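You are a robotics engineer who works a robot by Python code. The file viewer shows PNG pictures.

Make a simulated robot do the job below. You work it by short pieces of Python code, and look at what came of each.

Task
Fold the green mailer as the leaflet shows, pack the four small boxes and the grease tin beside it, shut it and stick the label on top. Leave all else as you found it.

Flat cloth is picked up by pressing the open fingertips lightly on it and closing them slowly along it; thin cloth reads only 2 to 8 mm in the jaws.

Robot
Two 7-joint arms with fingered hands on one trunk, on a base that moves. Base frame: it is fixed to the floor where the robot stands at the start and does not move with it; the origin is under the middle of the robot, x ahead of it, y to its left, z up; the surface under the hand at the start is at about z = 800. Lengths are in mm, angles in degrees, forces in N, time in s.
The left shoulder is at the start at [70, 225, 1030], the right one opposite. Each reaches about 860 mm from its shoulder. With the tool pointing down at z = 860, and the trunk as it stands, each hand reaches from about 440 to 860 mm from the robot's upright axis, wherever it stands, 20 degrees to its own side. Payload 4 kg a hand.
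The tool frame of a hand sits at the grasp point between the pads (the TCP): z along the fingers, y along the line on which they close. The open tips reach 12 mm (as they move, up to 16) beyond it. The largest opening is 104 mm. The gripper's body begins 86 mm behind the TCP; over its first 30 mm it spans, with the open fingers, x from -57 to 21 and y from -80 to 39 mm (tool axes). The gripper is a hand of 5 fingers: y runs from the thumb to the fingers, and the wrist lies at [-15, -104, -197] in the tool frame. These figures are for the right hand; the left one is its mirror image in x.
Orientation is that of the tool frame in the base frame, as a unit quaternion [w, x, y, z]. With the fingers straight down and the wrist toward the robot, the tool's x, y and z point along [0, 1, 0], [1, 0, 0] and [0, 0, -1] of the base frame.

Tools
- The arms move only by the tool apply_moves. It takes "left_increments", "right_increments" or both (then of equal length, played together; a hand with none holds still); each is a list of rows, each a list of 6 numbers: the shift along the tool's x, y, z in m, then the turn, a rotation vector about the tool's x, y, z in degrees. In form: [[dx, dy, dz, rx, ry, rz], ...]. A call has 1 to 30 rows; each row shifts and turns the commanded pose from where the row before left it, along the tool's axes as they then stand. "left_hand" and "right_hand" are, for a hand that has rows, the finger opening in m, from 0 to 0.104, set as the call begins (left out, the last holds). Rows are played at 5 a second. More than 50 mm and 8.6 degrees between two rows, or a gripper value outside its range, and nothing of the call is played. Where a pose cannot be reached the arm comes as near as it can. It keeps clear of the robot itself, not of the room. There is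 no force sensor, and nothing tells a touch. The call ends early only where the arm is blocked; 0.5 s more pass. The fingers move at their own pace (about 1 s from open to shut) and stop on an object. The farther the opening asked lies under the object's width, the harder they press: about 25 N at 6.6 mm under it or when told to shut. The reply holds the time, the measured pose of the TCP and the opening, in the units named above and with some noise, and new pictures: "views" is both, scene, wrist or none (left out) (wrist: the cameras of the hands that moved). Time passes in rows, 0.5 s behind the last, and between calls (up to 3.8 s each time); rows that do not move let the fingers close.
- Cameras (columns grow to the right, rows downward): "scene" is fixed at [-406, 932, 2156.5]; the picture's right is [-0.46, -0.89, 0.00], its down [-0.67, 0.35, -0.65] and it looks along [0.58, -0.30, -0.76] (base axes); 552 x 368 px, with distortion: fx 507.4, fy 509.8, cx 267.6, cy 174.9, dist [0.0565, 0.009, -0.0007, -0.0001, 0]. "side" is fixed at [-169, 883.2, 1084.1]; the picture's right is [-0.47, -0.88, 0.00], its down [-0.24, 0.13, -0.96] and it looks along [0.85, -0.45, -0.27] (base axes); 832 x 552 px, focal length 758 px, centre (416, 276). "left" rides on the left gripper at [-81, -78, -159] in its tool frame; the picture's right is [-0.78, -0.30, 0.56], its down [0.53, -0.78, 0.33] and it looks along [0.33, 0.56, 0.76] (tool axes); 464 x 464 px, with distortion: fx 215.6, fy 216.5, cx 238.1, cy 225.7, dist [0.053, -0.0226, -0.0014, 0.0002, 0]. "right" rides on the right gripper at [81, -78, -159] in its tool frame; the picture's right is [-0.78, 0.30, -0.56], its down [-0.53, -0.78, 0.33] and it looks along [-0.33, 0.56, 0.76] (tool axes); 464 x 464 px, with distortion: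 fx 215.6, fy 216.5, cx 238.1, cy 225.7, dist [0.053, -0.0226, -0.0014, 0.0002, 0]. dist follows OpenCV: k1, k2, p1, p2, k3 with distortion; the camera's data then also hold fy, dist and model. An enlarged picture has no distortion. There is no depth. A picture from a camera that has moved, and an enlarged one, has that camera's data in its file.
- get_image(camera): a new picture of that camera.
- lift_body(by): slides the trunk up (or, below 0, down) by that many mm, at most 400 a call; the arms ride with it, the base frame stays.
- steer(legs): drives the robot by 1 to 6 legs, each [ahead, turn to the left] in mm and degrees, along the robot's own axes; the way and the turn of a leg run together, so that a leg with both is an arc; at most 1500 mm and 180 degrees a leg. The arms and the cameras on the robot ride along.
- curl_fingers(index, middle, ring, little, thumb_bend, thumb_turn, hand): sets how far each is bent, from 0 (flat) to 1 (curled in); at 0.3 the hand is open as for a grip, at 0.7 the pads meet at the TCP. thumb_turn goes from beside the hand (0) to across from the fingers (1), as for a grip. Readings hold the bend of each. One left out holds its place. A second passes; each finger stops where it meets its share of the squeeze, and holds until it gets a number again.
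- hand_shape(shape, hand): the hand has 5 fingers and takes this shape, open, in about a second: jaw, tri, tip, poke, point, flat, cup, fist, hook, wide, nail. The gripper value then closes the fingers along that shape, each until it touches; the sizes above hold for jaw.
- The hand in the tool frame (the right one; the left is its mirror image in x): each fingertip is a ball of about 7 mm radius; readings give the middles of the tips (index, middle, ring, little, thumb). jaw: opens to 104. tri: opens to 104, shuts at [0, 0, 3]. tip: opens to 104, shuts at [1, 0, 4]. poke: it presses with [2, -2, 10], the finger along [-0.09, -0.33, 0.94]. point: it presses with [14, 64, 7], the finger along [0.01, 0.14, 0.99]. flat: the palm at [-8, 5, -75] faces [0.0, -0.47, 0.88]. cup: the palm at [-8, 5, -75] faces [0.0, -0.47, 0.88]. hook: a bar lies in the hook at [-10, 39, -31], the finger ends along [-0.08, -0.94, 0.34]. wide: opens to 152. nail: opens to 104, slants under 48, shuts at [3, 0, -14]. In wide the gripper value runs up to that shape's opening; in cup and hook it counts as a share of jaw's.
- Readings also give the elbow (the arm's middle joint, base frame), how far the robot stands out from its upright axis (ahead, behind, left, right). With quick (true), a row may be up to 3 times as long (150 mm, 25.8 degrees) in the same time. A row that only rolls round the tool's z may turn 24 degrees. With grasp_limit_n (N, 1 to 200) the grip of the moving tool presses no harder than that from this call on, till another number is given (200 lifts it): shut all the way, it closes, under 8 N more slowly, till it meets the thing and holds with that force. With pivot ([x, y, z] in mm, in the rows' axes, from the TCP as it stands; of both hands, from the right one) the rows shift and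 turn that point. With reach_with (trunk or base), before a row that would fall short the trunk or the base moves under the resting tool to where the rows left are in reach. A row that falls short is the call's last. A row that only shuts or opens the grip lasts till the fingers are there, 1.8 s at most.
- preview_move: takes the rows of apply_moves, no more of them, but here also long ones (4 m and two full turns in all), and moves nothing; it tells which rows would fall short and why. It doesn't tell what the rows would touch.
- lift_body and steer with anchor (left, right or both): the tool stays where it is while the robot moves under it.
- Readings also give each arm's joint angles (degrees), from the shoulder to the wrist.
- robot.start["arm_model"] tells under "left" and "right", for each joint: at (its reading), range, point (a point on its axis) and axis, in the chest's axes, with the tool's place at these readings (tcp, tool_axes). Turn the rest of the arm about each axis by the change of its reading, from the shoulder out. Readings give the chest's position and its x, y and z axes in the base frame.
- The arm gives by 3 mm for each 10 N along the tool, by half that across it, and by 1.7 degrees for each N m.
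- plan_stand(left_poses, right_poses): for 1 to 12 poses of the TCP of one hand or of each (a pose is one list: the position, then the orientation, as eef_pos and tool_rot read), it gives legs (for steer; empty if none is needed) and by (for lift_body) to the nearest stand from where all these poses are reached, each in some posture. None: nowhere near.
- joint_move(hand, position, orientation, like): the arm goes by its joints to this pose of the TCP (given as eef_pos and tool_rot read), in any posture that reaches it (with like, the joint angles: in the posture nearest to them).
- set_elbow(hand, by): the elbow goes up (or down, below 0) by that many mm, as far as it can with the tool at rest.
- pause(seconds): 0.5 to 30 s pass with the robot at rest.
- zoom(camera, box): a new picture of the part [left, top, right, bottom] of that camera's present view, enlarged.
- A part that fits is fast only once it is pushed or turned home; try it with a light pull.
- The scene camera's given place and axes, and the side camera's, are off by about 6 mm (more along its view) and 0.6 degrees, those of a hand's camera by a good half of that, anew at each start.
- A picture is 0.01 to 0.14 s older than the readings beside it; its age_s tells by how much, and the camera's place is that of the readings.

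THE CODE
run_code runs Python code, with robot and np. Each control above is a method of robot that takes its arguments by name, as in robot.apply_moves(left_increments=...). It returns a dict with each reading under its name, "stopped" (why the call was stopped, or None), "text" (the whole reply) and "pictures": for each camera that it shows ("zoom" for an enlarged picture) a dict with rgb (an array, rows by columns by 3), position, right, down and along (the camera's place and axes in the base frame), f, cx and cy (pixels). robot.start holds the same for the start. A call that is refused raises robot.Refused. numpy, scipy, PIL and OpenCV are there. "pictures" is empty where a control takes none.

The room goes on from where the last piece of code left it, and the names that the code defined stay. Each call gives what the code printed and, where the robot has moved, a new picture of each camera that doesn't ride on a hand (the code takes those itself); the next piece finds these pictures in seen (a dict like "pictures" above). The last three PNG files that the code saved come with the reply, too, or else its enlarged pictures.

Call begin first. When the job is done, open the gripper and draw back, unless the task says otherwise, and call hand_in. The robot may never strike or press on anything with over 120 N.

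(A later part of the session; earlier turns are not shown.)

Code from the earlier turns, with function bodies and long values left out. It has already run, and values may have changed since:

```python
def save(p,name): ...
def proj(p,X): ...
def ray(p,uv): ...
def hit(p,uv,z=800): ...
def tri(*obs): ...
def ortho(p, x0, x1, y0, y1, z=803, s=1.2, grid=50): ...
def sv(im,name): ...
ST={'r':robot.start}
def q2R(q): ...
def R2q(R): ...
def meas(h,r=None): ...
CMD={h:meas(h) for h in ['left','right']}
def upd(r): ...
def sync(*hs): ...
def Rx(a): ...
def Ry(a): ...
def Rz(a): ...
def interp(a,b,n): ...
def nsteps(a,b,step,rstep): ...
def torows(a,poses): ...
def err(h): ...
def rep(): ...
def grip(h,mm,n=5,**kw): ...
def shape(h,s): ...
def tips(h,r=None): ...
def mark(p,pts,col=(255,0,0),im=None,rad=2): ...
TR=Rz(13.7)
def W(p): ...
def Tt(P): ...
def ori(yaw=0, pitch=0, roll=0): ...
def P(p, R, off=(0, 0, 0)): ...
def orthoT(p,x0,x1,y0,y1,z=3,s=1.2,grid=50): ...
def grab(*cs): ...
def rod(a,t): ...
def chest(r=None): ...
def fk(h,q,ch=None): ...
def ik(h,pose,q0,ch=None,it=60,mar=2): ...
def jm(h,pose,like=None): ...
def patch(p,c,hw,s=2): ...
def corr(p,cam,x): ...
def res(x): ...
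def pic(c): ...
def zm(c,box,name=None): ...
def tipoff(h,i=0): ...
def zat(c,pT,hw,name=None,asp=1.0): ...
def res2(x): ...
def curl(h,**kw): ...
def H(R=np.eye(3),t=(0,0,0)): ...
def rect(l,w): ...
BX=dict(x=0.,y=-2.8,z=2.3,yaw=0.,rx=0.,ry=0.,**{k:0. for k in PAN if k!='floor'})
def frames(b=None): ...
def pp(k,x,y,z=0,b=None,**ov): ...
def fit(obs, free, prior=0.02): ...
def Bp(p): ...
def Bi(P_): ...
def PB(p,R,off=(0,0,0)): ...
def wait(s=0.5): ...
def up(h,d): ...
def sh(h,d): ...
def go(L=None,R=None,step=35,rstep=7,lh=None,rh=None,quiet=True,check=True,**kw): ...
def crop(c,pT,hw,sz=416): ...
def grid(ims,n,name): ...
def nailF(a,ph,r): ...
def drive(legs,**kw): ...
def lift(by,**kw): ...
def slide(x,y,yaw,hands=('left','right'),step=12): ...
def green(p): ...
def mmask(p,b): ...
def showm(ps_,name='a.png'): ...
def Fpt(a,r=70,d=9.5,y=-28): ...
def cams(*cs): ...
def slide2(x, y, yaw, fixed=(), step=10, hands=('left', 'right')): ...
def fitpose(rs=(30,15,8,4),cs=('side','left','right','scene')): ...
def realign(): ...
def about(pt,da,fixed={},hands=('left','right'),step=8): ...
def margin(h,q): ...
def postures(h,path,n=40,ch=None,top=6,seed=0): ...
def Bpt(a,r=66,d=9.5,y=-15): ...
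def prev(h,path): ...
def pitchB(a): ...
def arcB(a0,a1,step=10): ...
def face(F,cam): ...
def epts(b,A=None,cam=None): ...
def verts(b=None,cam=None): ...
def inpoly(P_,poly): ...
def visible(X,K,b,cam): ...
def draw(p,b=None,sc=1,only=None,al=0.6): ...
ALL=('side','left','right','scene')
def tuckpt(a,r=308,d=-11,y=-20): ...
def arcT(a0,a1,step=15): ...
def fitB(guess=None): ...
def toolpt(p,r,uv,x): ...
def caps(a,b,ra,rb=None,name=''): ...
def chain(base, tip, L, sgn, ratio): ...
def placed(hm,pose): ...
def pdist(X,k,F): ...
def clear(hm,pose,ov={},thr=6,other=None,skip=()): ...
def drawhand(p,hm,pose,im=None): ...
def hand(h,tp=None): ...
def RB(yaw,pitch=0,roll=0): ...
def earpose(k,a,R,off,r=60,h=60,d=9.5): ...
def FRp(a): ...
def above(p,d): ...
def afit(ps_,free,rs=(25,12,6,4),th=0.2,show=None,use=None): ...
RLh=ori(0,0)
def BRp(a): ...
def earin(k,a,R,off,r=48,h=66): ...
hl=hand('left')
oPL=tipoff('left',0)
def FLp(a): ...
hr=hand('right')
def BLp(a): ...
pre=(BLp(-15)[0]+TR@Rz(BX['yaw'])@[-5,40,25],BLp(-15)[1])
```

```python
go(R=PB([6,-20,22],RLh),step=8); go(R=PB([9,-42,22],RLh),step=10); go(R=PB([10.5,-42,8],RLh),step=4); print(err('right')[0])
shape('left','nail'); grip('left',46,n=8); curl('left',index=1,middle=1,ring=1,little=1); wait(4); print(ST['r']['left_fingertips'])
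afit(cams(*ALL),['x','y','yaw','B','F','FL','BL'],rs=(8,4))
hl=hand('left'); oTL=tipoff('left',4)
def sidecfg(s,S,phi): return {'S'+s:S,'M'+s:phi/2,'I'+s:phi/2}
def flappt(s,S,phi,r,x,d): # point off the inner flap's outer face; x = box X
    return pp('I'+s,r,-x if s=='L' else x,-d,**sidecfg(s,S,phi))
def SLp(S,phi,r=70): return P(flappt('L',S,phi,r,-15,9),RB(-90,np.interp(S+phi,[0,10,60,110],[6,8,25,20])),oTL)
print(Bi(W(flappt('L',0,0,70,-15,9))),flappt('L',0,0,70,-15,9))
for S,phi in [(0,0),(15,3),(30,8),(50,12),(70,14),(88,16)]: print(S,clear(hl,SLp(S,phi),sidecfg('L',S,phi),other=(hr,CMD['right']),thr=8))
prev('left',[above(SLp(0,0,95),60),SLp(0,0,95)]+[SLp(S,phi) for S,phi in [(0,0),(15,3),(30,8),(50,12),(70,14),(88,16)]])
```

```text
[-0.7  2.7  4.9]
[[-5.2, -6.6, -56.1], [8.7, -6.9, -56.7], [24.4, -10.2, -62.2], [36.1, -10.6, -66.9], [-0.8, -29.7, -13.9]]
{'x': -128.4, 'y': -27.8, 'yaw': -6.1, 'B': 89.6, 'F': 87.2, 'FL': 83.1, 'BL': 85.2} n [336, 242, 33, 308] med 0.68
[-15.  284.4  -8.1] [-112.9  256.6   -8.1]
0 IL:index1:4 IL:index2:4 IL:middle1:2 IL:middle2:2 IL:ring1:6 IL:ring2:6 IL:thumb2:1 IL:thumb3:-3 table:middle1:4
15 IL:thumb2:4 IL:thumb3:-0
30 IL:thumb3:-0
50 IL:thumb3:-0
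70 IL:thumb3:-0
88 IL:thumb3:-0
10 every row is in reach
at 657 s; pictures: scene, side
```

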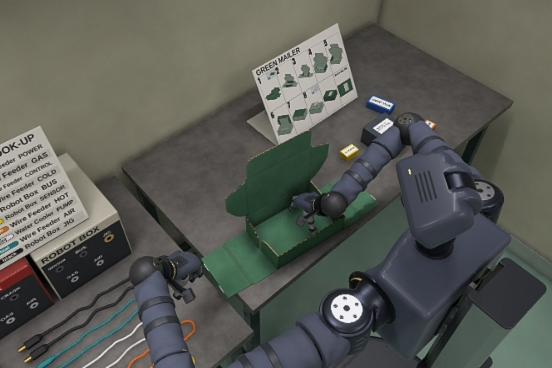

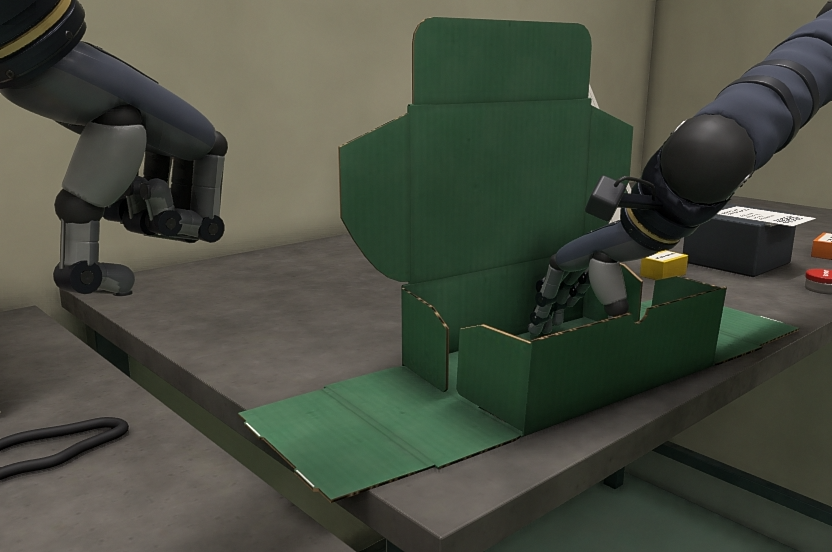

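```python
BX['FL']=87.
go(R=PB([13,-42,8],RLh),step=2)
go(L=[above(SLp(0,0,93),50),above(SLp(0,0,93),1)],step=15); print(err('left'))
go(L=above(SLp(0,0,71),1),step=7); print(err('left'))
a=crop('side',flappt('L',0,0,70,-15,9),100,552)
go(L=[SLp(S,S*0.24) for S in range(3,55,4)],step=10)
BX.update(sidecfg('L',51,12))
afit(cams(*ALL),['x','y','yaw','B','SL','ML','IL'],rs=(15,8,4))
grid([a,draw(pic('side'))],2,'a.png')
```

```text
(array([ 1.5,  1.7, -1.6]), array([0.1, 0.1, 0.1]))
(array([-0.4,  1.9, -0.5]), array([0.3, 0.1, 0.1]))
{'x': -127.5, 'y': -28.5, 'yaw': -5.8, 'B': 85.4, 'SL': 48.2, 'ML': 4.7, 'IL': 10.4} n [254, 145, 30, 281] med 0.68
at 673 s; pictures: scene, side, a.png
```

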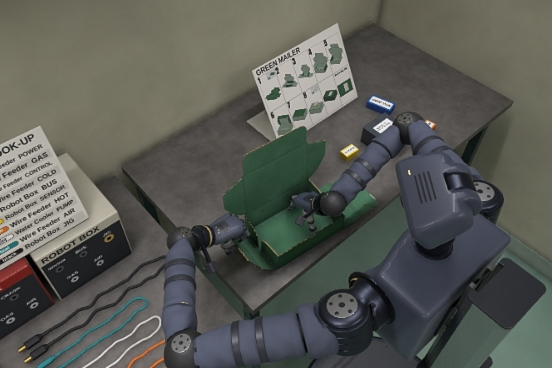

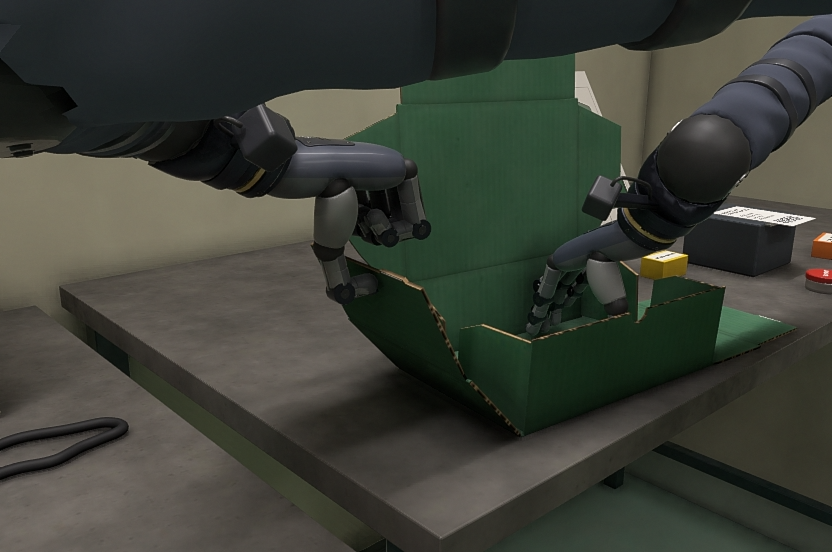

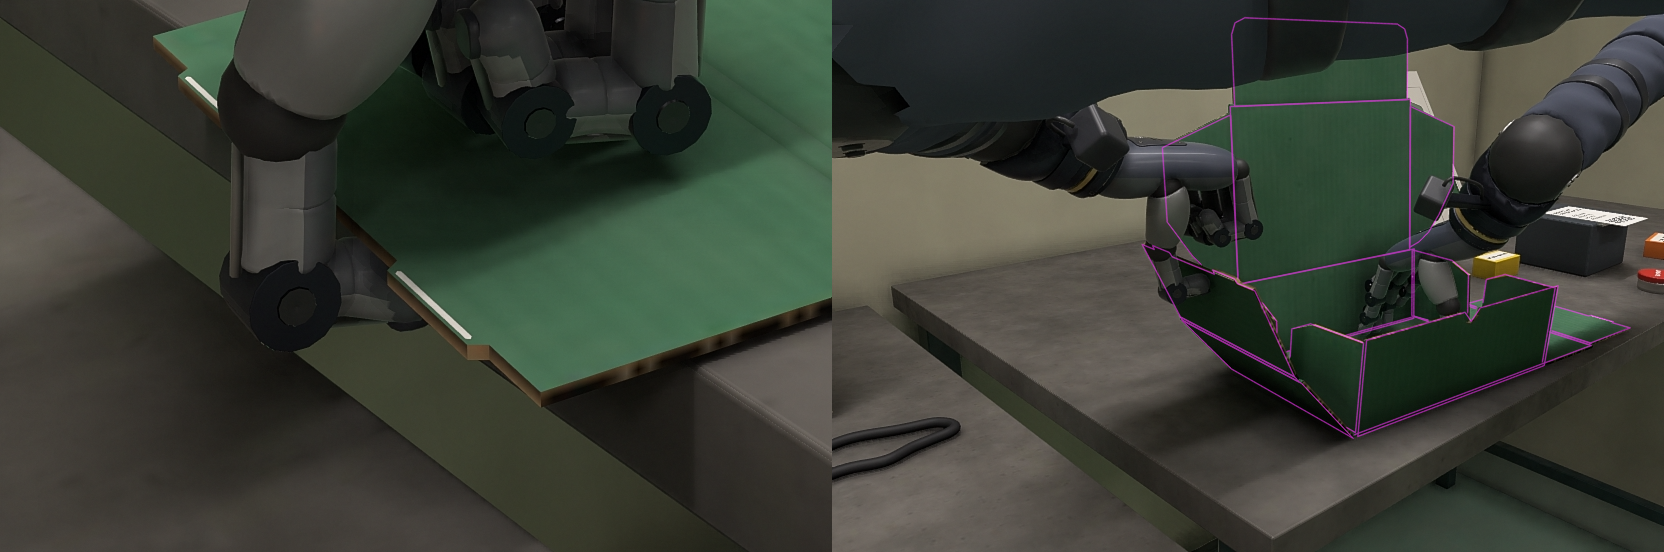

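```python
go(L=[SLp(S,np.interp(S,[51,90],[14,16])) for S in range(54,91,4)],step=10)
BX.update(sidecfg('L',89,16))
afit(cams(*ALL),['x','y','yaw','B','F','SL','ML','IL'],rs=(15,8,4))
showm([zat('side',Bp([0,124,90]),180),pic('right')])
```

```text
{'x': -128.1, 'y': -28.0, 'yaw': -5.8, 'B': 84.8, 'F': 87.6, 'SL': 90.4, 'ML': 15.8, 'IL': -1.3} n [304, 157, 28, 267] med 0.73
at 678 s; pictures: scene, side, a.png
```

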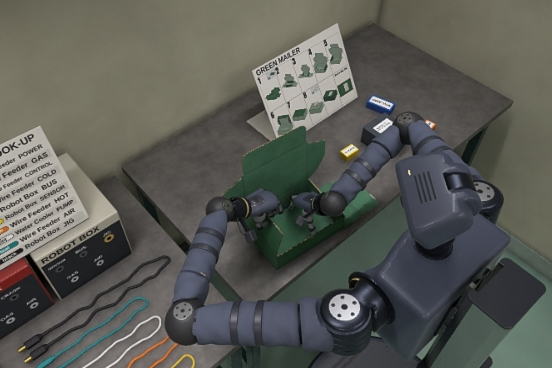

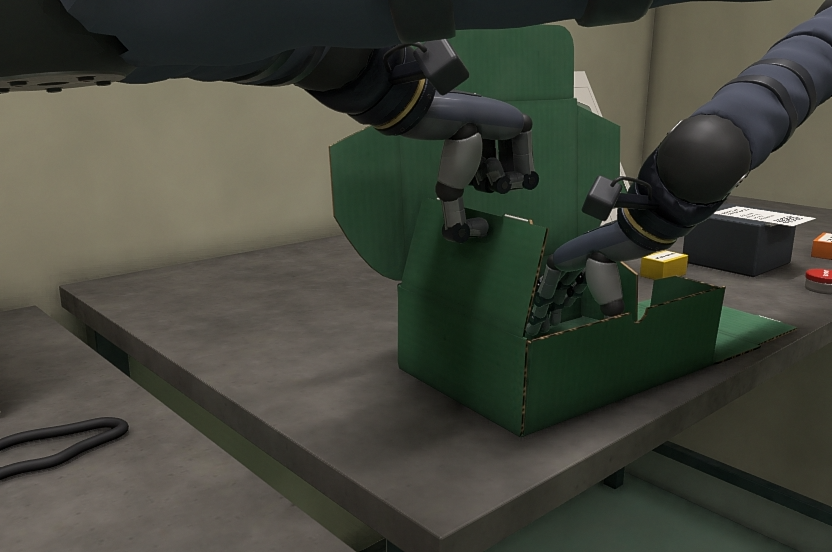

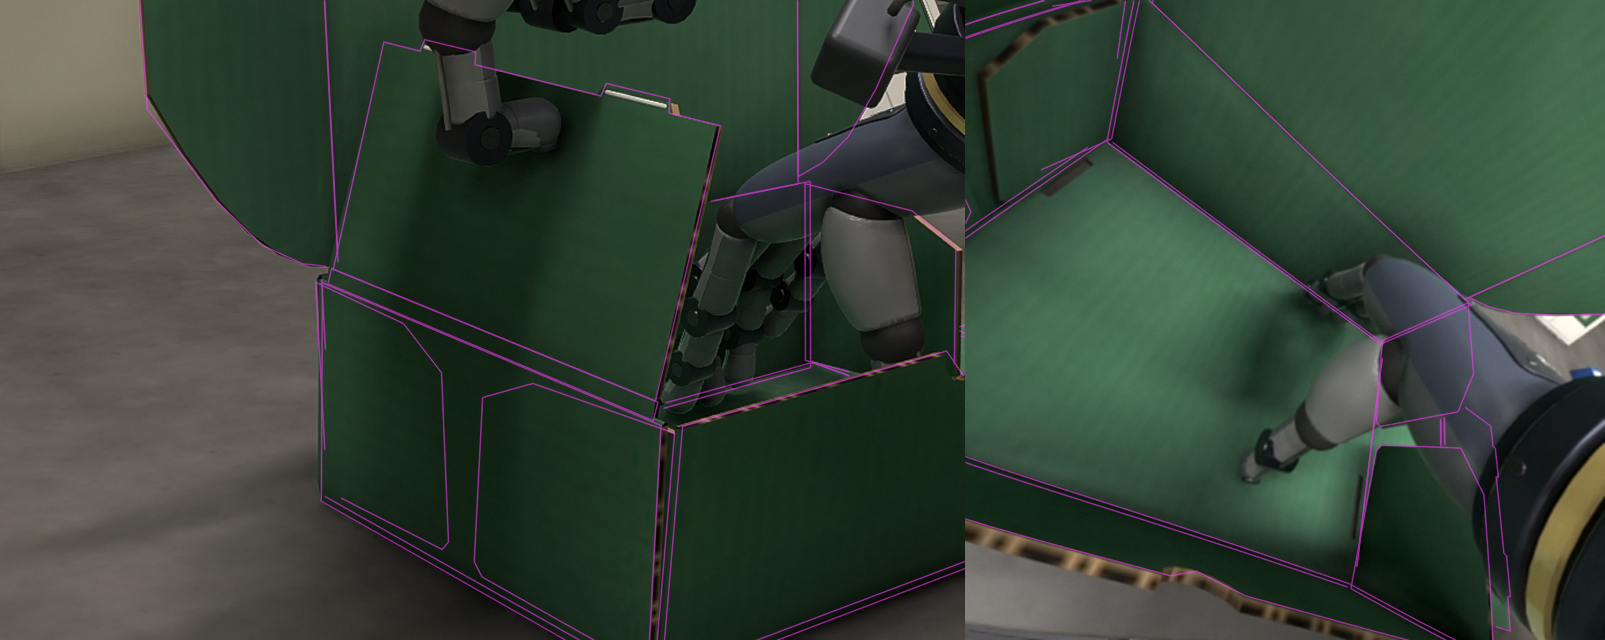

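```python
def SLq(phi,r=68): return P(flappt('L',90,phi,r,-15,9),RB(-90,np.interp(phi,[16,60,90,120],[20,10,0,-15])),oTL)
for phi in (30,50,70,90,105,120): print(phi,clear(hl,SLq(phi),sidecfg('L',90,phi),other=(hr,CMD['right']),thr=8),'|',clear(hr,CMD['right'],sidecfg('L',90,phi),thr=12,skip=('floor','B')))
go(L=[SLq(p_) for p_ in range(20,56,5)],step=8)
BX.update(sidecfg('L',90,55)); afit(cams(*ALL),['x','y','yaw','SL','ML','IL'],rs=(15,8,4))
ims=[draw(zat('side',Bp([0,110,90]),150))]
go(L=[SLq(p_) for p_ in range(60,96,5)],step=8)
BX.update(sidecfg('L',90,95)); afit(cams(*ALL),['x','y','yaw','SL','ML','IL'],rs=(15,8,4))
ims+=[draw(zat('side',Bp([0,110,90]),150))]; grid(ims,2,'a.png'); print(err('left'))
```

```text
30 IL:thumb3:-0 | table:middle3:-2
50 IL:thumb3:-0 HANDS:index1-cam:20 | table:middle3:-2
70 IL:thumb3:-0 | table:middle3:-2
90 IL:thumb2:4 IL:thumb3:-0 HANDS:thumb1-cam:15 | table:middle3:-2
105 IL:thumb2:1 IL:thumb3:-0 HANDS:middle1-palm:5 | table:middle3:-2
120 IL:thumb2:-3 IL:thumb3:-2 HANDS:middle1-thumb1:-5 | table:middle3:-2
{'x': -128.0, 'y': -28.3, 'yaw': -5.9, 'SL': 91.3, 'ML': 35.2, 'IL': 18.1} n [318, 117, 41, 300] med 0.74
{'x': -127.8, 'y': -28.0, 'yaw': -5.8, 'SL': 90.8, 'ML': 85.9, 'IL': 6.8} n [309, 64, 23, 286] med 0.74
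(array([ 2. ,  1.8, -1.1]), array([ 0.4, -0. ,  0.3]))
at 690 s; pictures: scene, side, a.png
```

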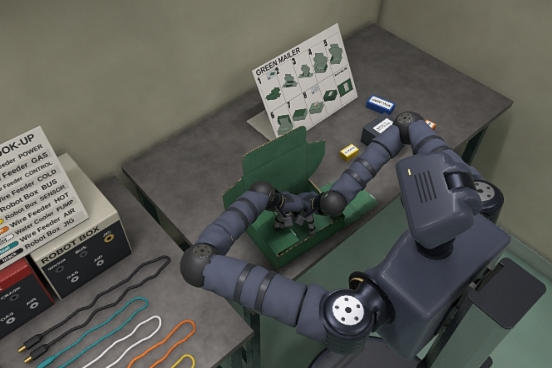

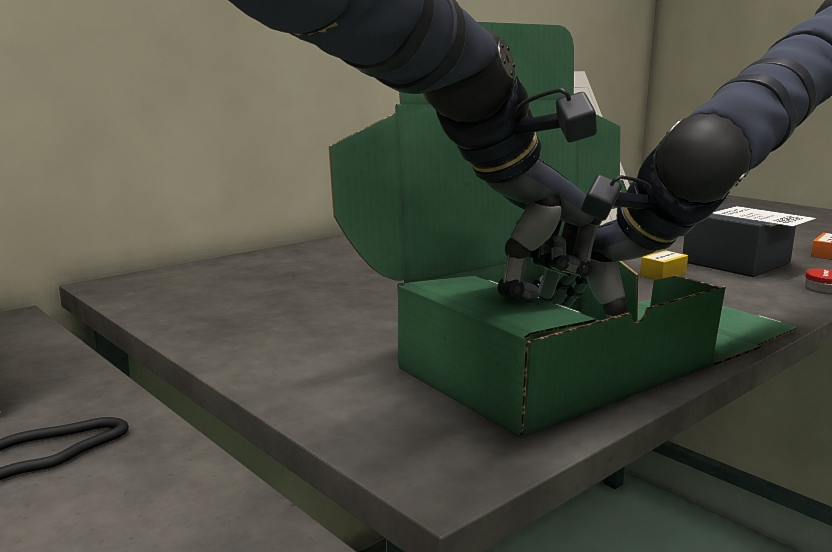

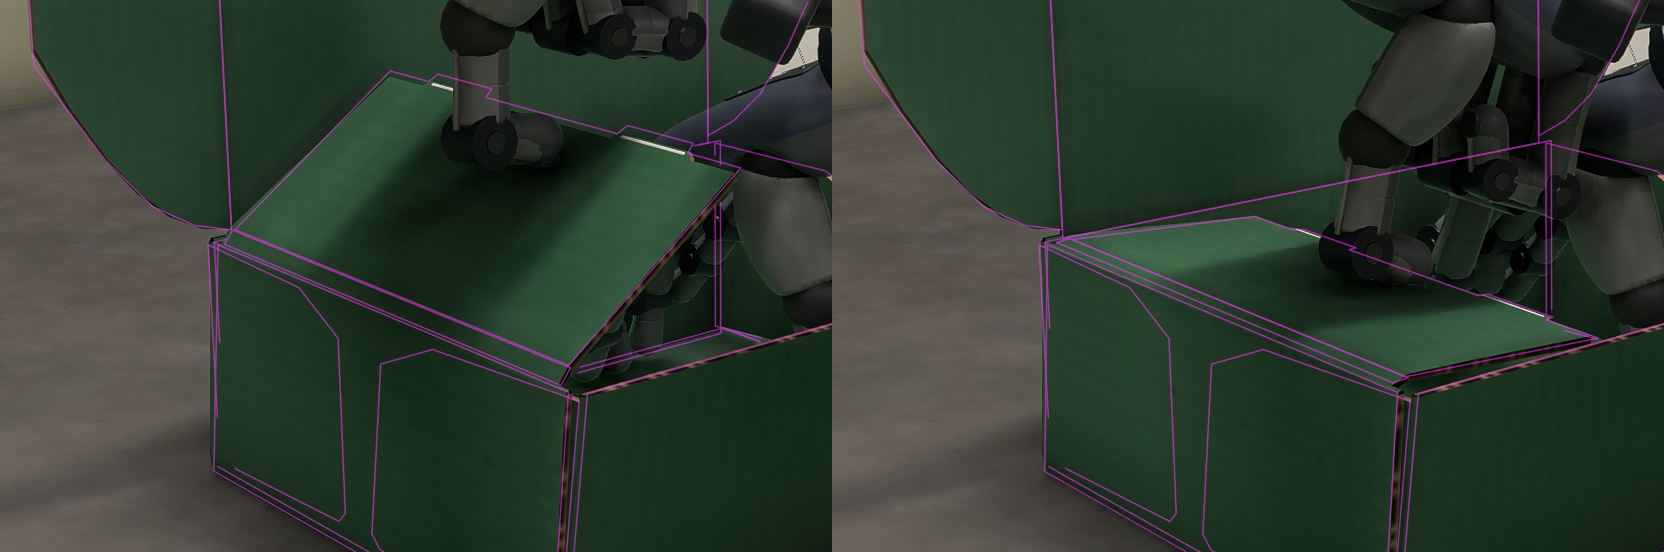

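```python
wait(12)
go(L=[SLq(p_) for p_ in range(90,54,-5)],step=8)
def SLr(S,phi): return P(flappt('L',S,phi,68,-15,9),RB(-90,np.interp(S+phi,[80,145],[30,12])),oTL)
go(L=[SLr(S,phi) for S,phi in [(85,53),(78,50),(70,47)]],step=8)
BX.update(sidecfg('L',70,50)); afit(cams(*ALL),['SL','ML','IL'],rs=(25,15,8,4)); ims=[draw(zat('side',Bp([0,130,90]),180))]
go(L=[SLr(S,phi) for S,phi in [(62,44),(55,40),(48,36)]],step=8)
BX.update(sidecfg('L',60,45)); afit(cams(*ALL),['SL','ML','IL'],rs=(25,15,8,4)); ims+=[draw(zat('side',Bp([0,130,90]),180))]
grid(ims,2,'a.png')
```

```text
{'SL': 68.6, 'ML': 9.2, 'IL': 60.7} n [272, 97, 28, 247] med 0.79
{'SL': 68.7, 'ML': -117.8, 'IL': 182.4} n [241, 155, 32, 259] med 0.74
at 712 s; pictures: scene, side, a.png
```

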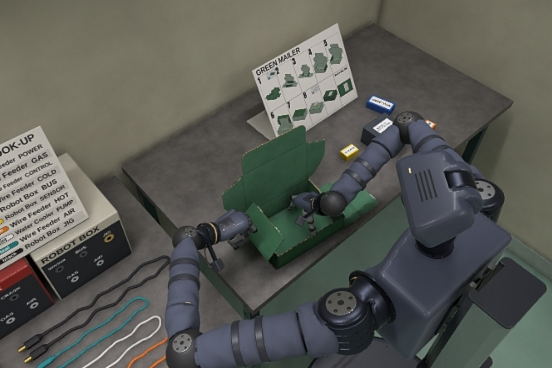

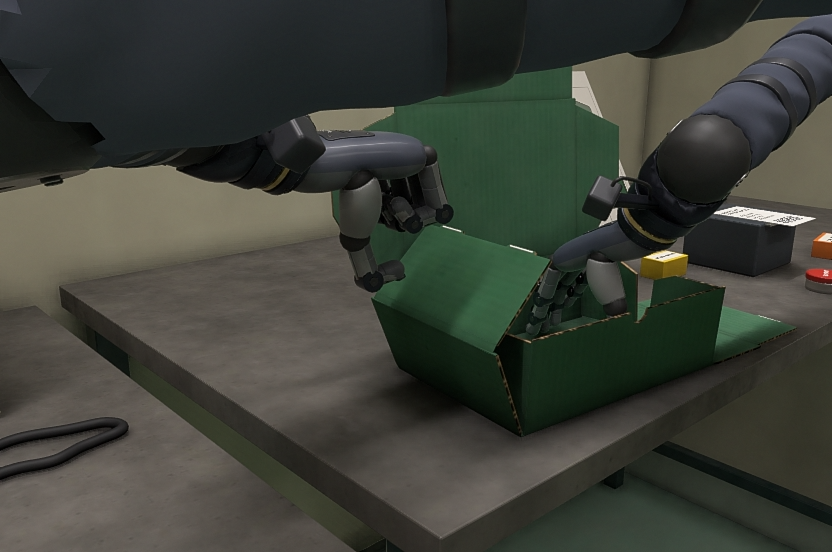

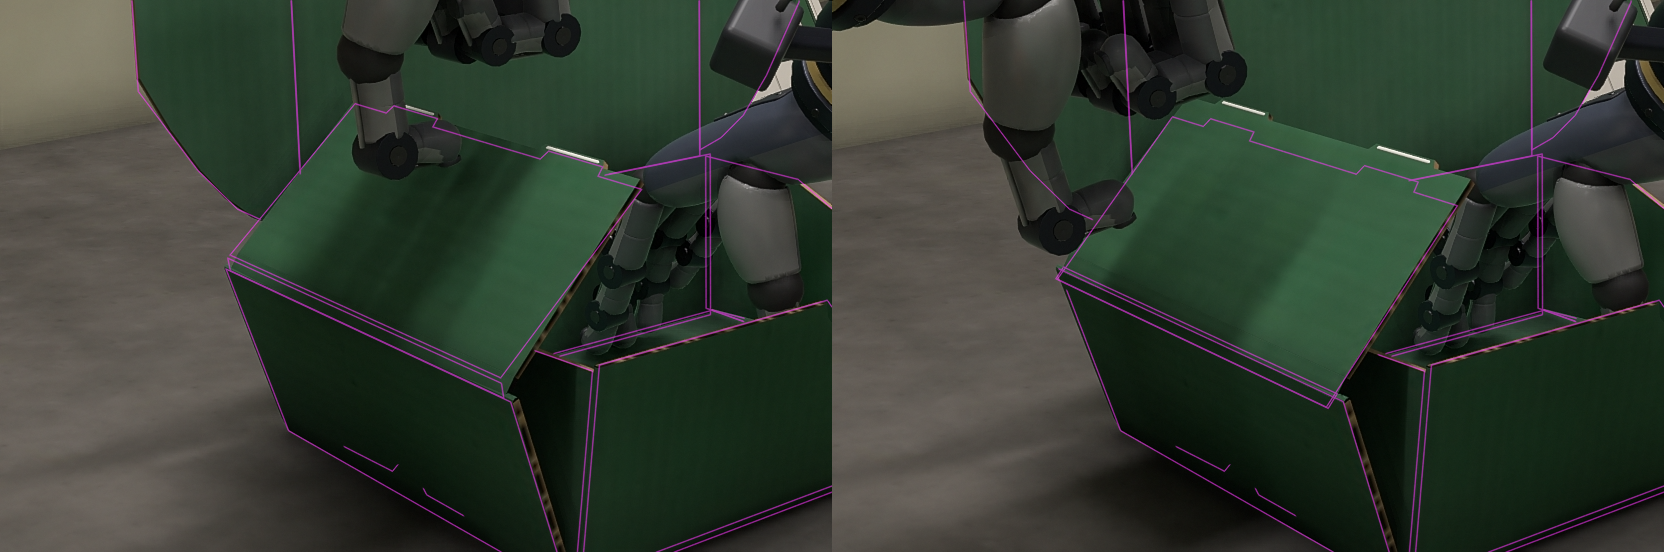

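```python
BX.update(sidecfg('L',68.6,68))
go(L=sh('left',[0,40,15])); shape('left','jaw'); grip('left',84,n=5); print(ST['r']['left_fingertips'])
def jawtips(h,g):
    t=np.array([[6,7,4],[-11,7,4],[-27,8,0],[-42,10,-12],[0,-8,3.]]); o=np.array([[6,59,3],[-11,59,4],[-28,60,0],[-43,57,-19],[0,-60,2.]])
    return (t+(o-t)*g/104)*[1 if h=='right' else -1,1,1]
def jawpose(s,S,phi,r,hh,df=9,dt=11,x=-10):
    sg=1 if s=='L' else -1
    f=Bi(W(flappt(s,S,phi,r,x,df))); t=Bi(W(pp('S'+s,hh,-x*sg,-dt,**sidecfg(s,S,phi))))
    d=f-t; g=np.linalg.norm(d)-15; pitch=np.degrees(np.arctan2(d[2],-sg*d[1]))
    return PB((f+t)/2,ori(-90*sg,pitch),(0,0,3.5)),g,pitch
JP=[(69,68,64,62,18,20),(69,68,64,62,9,11),(80,70,64,62,9,11),(89,74,64,62,9,11),(89,90,64,60,9,11),(89,105,64,57,9,11),(89,118,63,54,9,11),(89,128,62,50,9,11),(89,137,61,46,9,11),(89,145,60,42,9,11),(89,152,59,38,9,11),(89,159,58,34,9,11),(89,166,57,31,9,10.5),(90,173,56,28,9,10),(90,180,56,27,9,9.5)]
for j in JP:
    po,g,pt=jawpose('L',*j); print(j[:2],round(g),round(pt),clear(hand('left',jawtips('left',g)),po,sidecfg('L',*j[:2]),other=(hr,CMD['right']),thr=3))
prev('left',[jawpose('L',*j)[0] for j in JP])
```

```text
[[-5.3, 49.4, 3.4], [11.1, 50.4, 3.8], [27.4, 49.3, -0.4], [43.4, 49.5, -15.4], [-1.0, -50.0, 3.3]]
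(69, 68) 85 62 
(69, 68) 75 60 SL:thumb3:3 IL:index3:0 IL:middle3:-0
(80, 70) 75 47 SL:thumb3:3 IL:index3:0 IL:middle3:-0
(89, 74) 74 35 FL:thumb3:3 SL:thumb3:3 IL:index3:0 IL:middle3:-0
(89, 90) 71 25 FL:thumb3:2 SL:thumb3:3 IL:index3:0 IL:middle3:-0
(89, 105) 67 15 FL:thumb3:2 SL:thumb3:2 IL:index3:0 IL:middle3:-0
(89, 118) 61 8 FL:thumb3:2 SL:thumb3:2 IL:index3:0 IL:middle3:-0
(89, 128) 55 3 FL:thumb3:2 SL:thumb3:2 IL:index3:0 IL:middle3:-0
(89, 137) 49 0 FL:thumb3:2 SL:thumb3:2 IL:index3:-0 IL:middle3:-0
(89, 145) 43 -2 FL:thumb3:2 SL:thumb3:2 IL:index3:-0 IL:middle3:-0 IL:ring3:3
(89, 152) 37 -2 FL:thumb3:2 SL:thumb3:2 IL:index3:-0 IL:middle3:-0 IL:ring3:3
(89, 159) 31 -2 FL:thumb3:1 SL:thumb3:2 IL:index3:-0 IL:middle3:-0 IL:ring3:2
(89, 166) 24 -2 FL:thumb3:1 SL:thumb3:2 IL:index3:-0 IL:middle3:-0 IL:ring3:2
(90, 173) 16 -1 FL:thumb3:-0 SL:thumb3:1 IL:index3:-0 IL:middle3:-0 IL:ring3:1
(90, 180) 9 -3 FL:thumb3:-1 SL:thumb3:1 IL:index3:-0 IL:middle3:-0 IL:ring3:1
16 every row is in reach
at 717 s; pictures: scene, side
```

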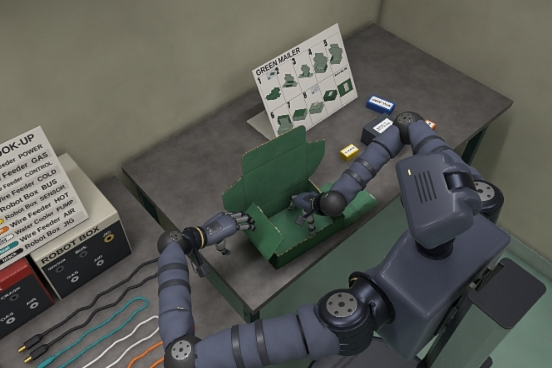

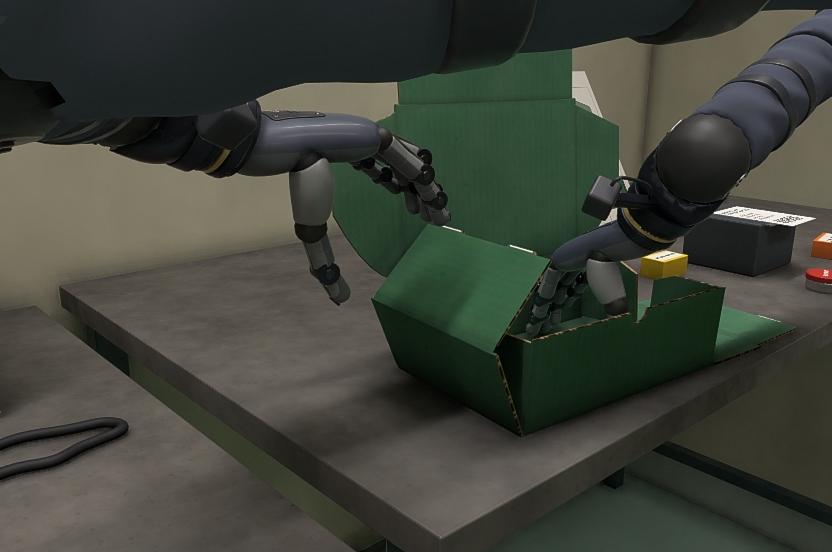

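```python
def jawgo(s,js,lim=15):
    h='left' if s=='L' else 'right'
    for j in js:
        po,g,pt=jawpose(s,*j); kw={}
        if abs(g-GL.get(h,0))>=3.3: GL[h]=g; kw={('lh' if s=='L' else 'rh'):g,'grasp_limit_n':lim}
        go(**{s:po},step=6,rstep=5,**kw); BX.update(sidecfg(s,*j[:2]))
        print(j[:2],round(GL[h]),ST['r'][h+'_finger_gap'],err(h)[0])
GL={'left':84}
go(L=jawpose('L',*JP[0])[0],step=15)
jawgo('L',JP[1:7]); ims=[draw(zat('side',Bp([0,110,70]),150))]
jawgo('L',JP[7:10]); ims+=[draw(zat('side',Bp([0,110,70]),150)),draw(pic('right'),sc=552/464),draw(pic('left'),sc=552/464)]
grid(ims,2,'a.png')
```

```text
(69, 68) 75 61.4 [-0.  -0.6 -1. ]
(80, 70) 75 74.0 [-0.2  2.1 -2.9]
(89, 74) 75 73.9 [ 1.3  0.7 -1.8]
(89, 90) 71 71.7 [ 1.   1.4 -1. ]
(89, 105) 67 68.9 [-0.2  1.8 -1. ]
(89, 118) 61 59.5 [ 0.3 -0.1 -2.3]
(89, 128) 55 55.9 [-1.3  1.9 -1.7]
(89, 137) 49 49.3 [ 0.2  1.3 -0.8]
(89, 145) 43 43.9 [-1.  0. -1.]
at 735 s; pictures: scene, side, a.png
```

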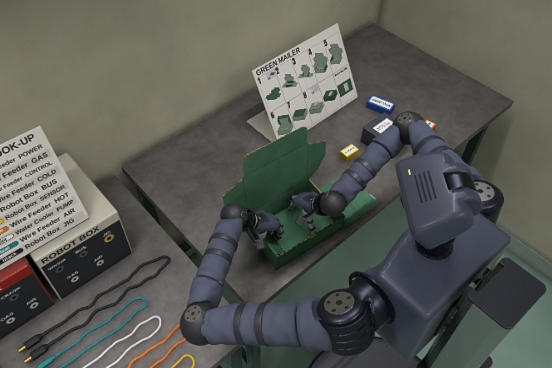

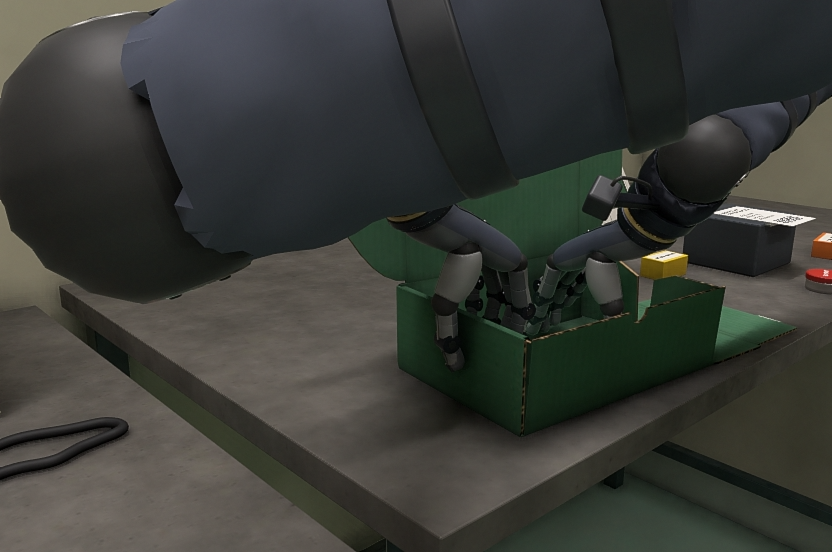

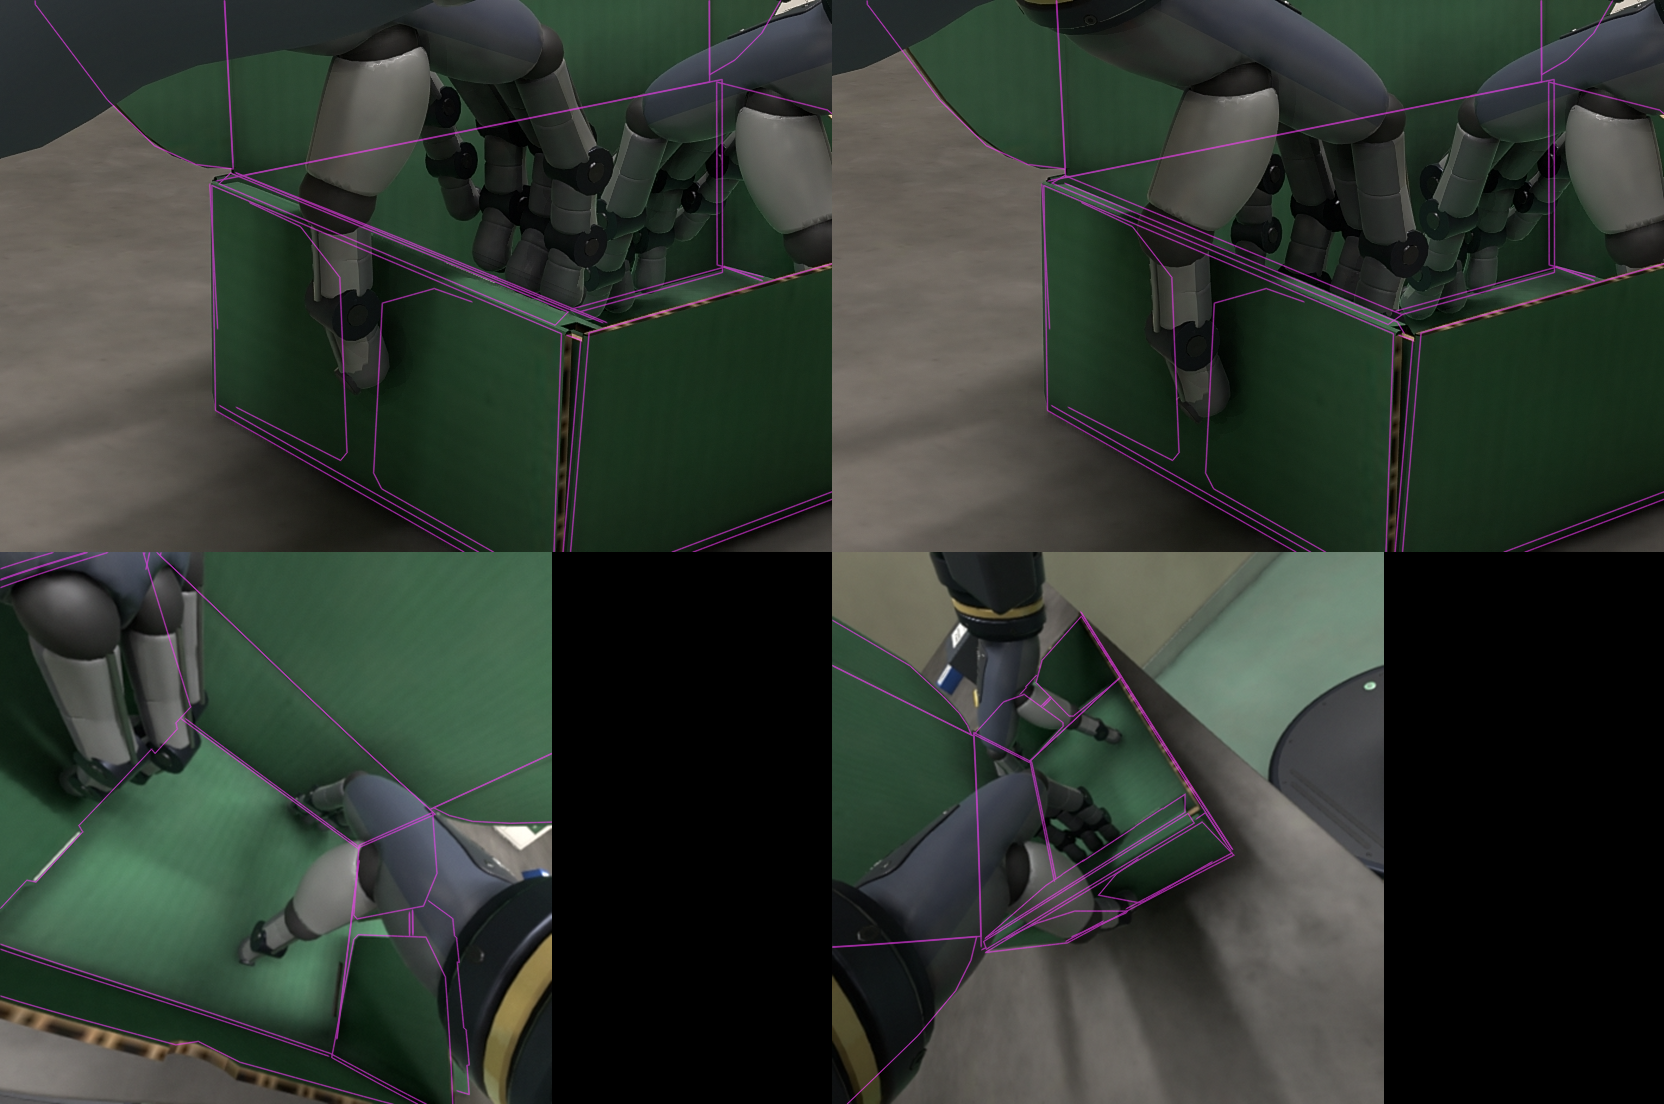

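```python
go(R=[PB([12,-42,13],RLh),PB([6,-42,13],RLh),PB([6,-42,8],RLh)],step=3)
afit(cams(*ALL),['x','y','yaw','B','F'],rs=(8,4))
jawgo('L',JP[10:13],lim=20); ims=[draw(zat('right',Bp([0,105,10]),110),sc=1.3)]
jawgo('L',JP[13:15],lim=25); ims+=[draw(zat('right',Bp([0,105,10]),110),sc=1.3)]
ims+=[draw(zat('side',Bp([0,110,70]),150))]
grid(ims,3,'a.png'); print(ST['r']['left_fingertips'])
```

```text
{'x': -128.2, 'y': -27.8, 'yaw': -5.7, 'B': 86.2, 'F': 87.4} n [238, 95, 38, 253] med 0.73
(89, 152) 37 37.4 [-0.5  0.7 -0.8]
(89, 159) 31 31.8 [-1.1 -0.1 -1.5]
(89, 166) 24 26.5 [ 0.5 -1.   0. ]
(90, 173) 16 22.7 [ 0.5 -3.1  2.2]
(90, 180) 9 21.8 [ 0.9 -5.7  3. ]
[[-5.0, 17.7, 3.0], [10.6, 19.3, 2.9], [27.0, 18.7, -0.6], [43.2, 15.2, -11.7], [0.4, -14.7, 2.0]]
at 745 s; pictures: scene, side
```

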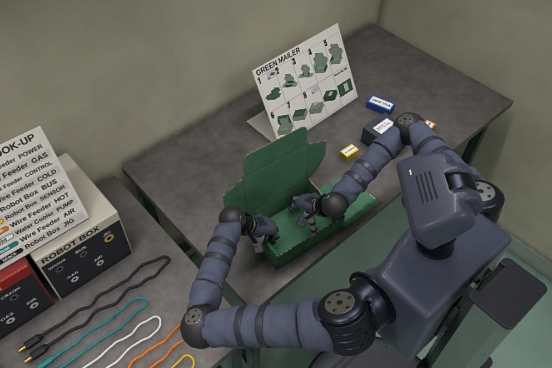

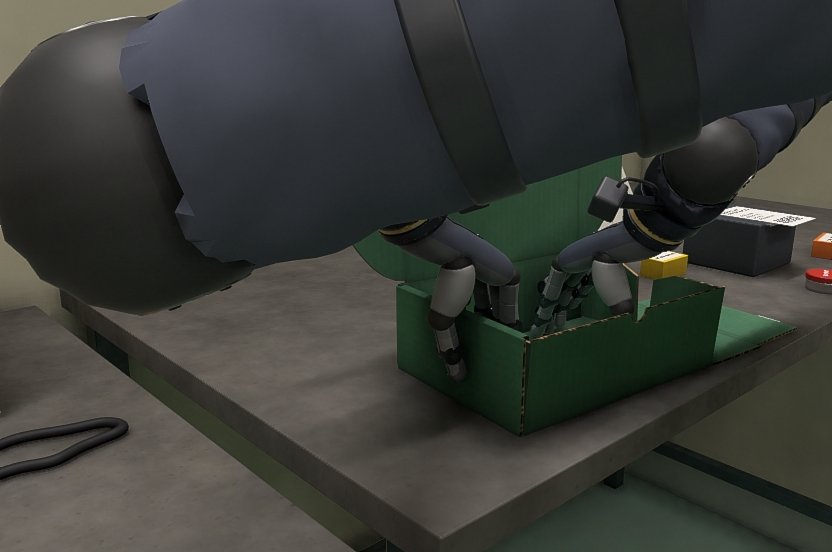

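```python
BX.update(sidecfg('L',90,168))
a=zat('right',Bp([-40,110,5]),60); b=zat('right',Bp([45,110,5]),60)
grid([draw(a,sc=1.4,al=0.3),draw(b,sc=1.4,al=0.3),draw(zat('side',Bp([-60,120,70]),70),al=0.3),draw(zat('side',Bp([70,120,70]),70),al=0.3)],2,'a.png')
```

```text
at 750 s; pictures: a.png
```

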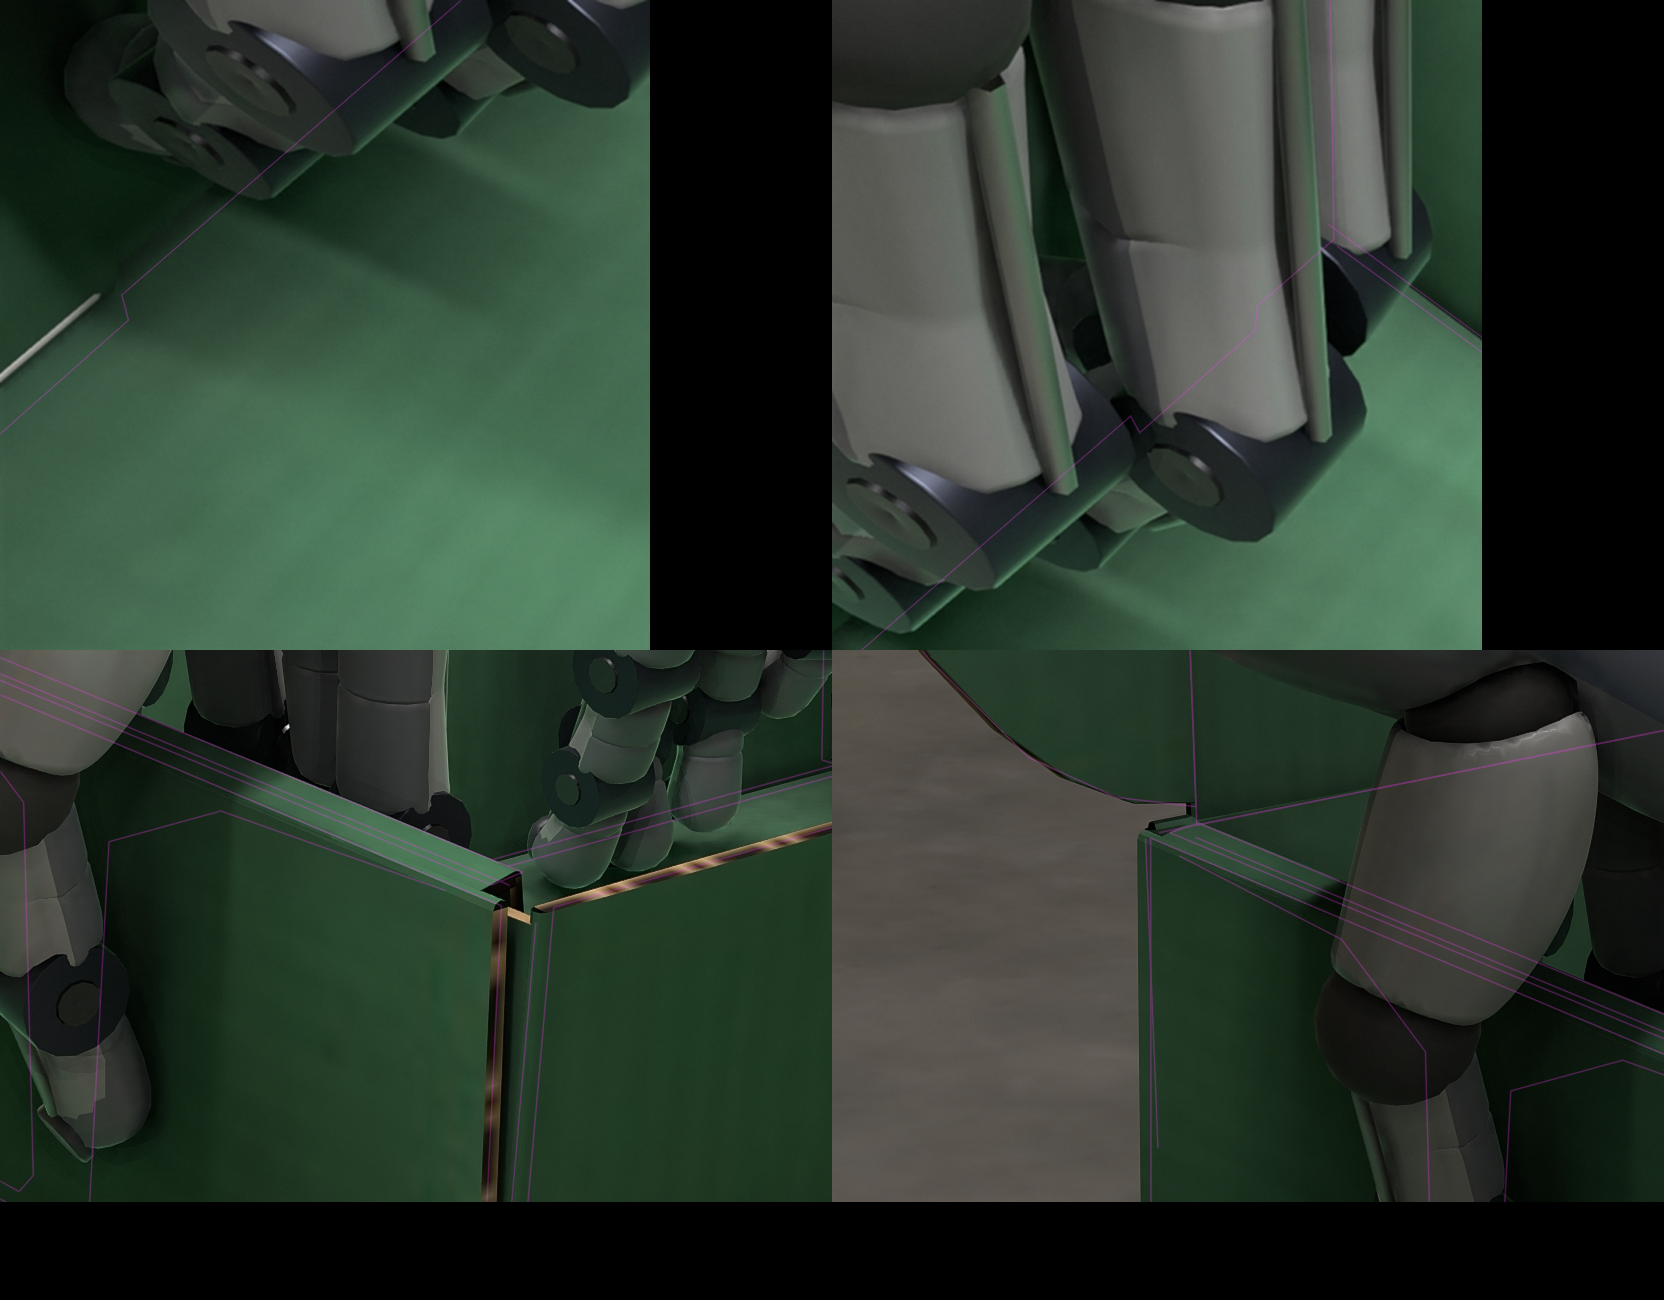

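```python
r=wait(0.5); print(r['left_finger_gap'],r['left_fingertips'],err('left'),Bi(tips('left')))
r=grip('left',0,n=5,grasp_limit_n=45); print(r['left_finger_gap'],r['left_fingertips'],err('left'))
r=wait(2); print(r['left_finger_gap'],r['left_fingertips'],err('left'),Bi(tips('left')))
a=zat('right',Bp([-40,110,5]),60)
grid([draw(a,sc=1.2,al=0.3),draw(zat('side',Bp([0,120,50]),120),al=0.3)],2,'a.png')
```

```text
12.8 [[-5.7, 9.3, 4.2], [10.5, 11.1, 1.5], [27.3, 11.9, -1.3], [43.4, 10.6, -11.5], [0.1, -8.9, 1.1]] (array([-1. ,  0.7,  2.1]), array([-0.1, -0.2,  0.2])) [[-16.5 116.3  28.1]
 [ -0.3 114.4  30.8]
 [ 16.5 113.5  33.6]
 [ 32.5 114.3  43.9]
 [-10.8 134.3  32.2]]
10.2 [[-7.3, 9.9, 3.5], [11.1, 10.3, 1.9], [26.7, 10.7, -1.3], [43.5, 9.3, -12.6], [0.1, -8.9, 1.1]] (array([-0.1,  1.3,  1.6]), array([-0.1, -0.2,  0.3]))
10.2 [[-4.4, 10.3, 2.9], [11.1, 10.3, 1.9], [27.2, 11.4, -1.2], [43.5, 9.3, -12.6], [0.1, -8.9, 1.1]] (array([-1.3, -0.6,  1. ]), array([ 0. , -0.1,  0.2])) [[-15.7 114.   28.2]
 [ -0.2 114.   29.3]
 [ 15.9 112.8  32.3]
 [ 32.2 114.3  43.9]
 [-11.3 133.1  31.1]]
at 757 s; pictures: scene, side, a.png
```

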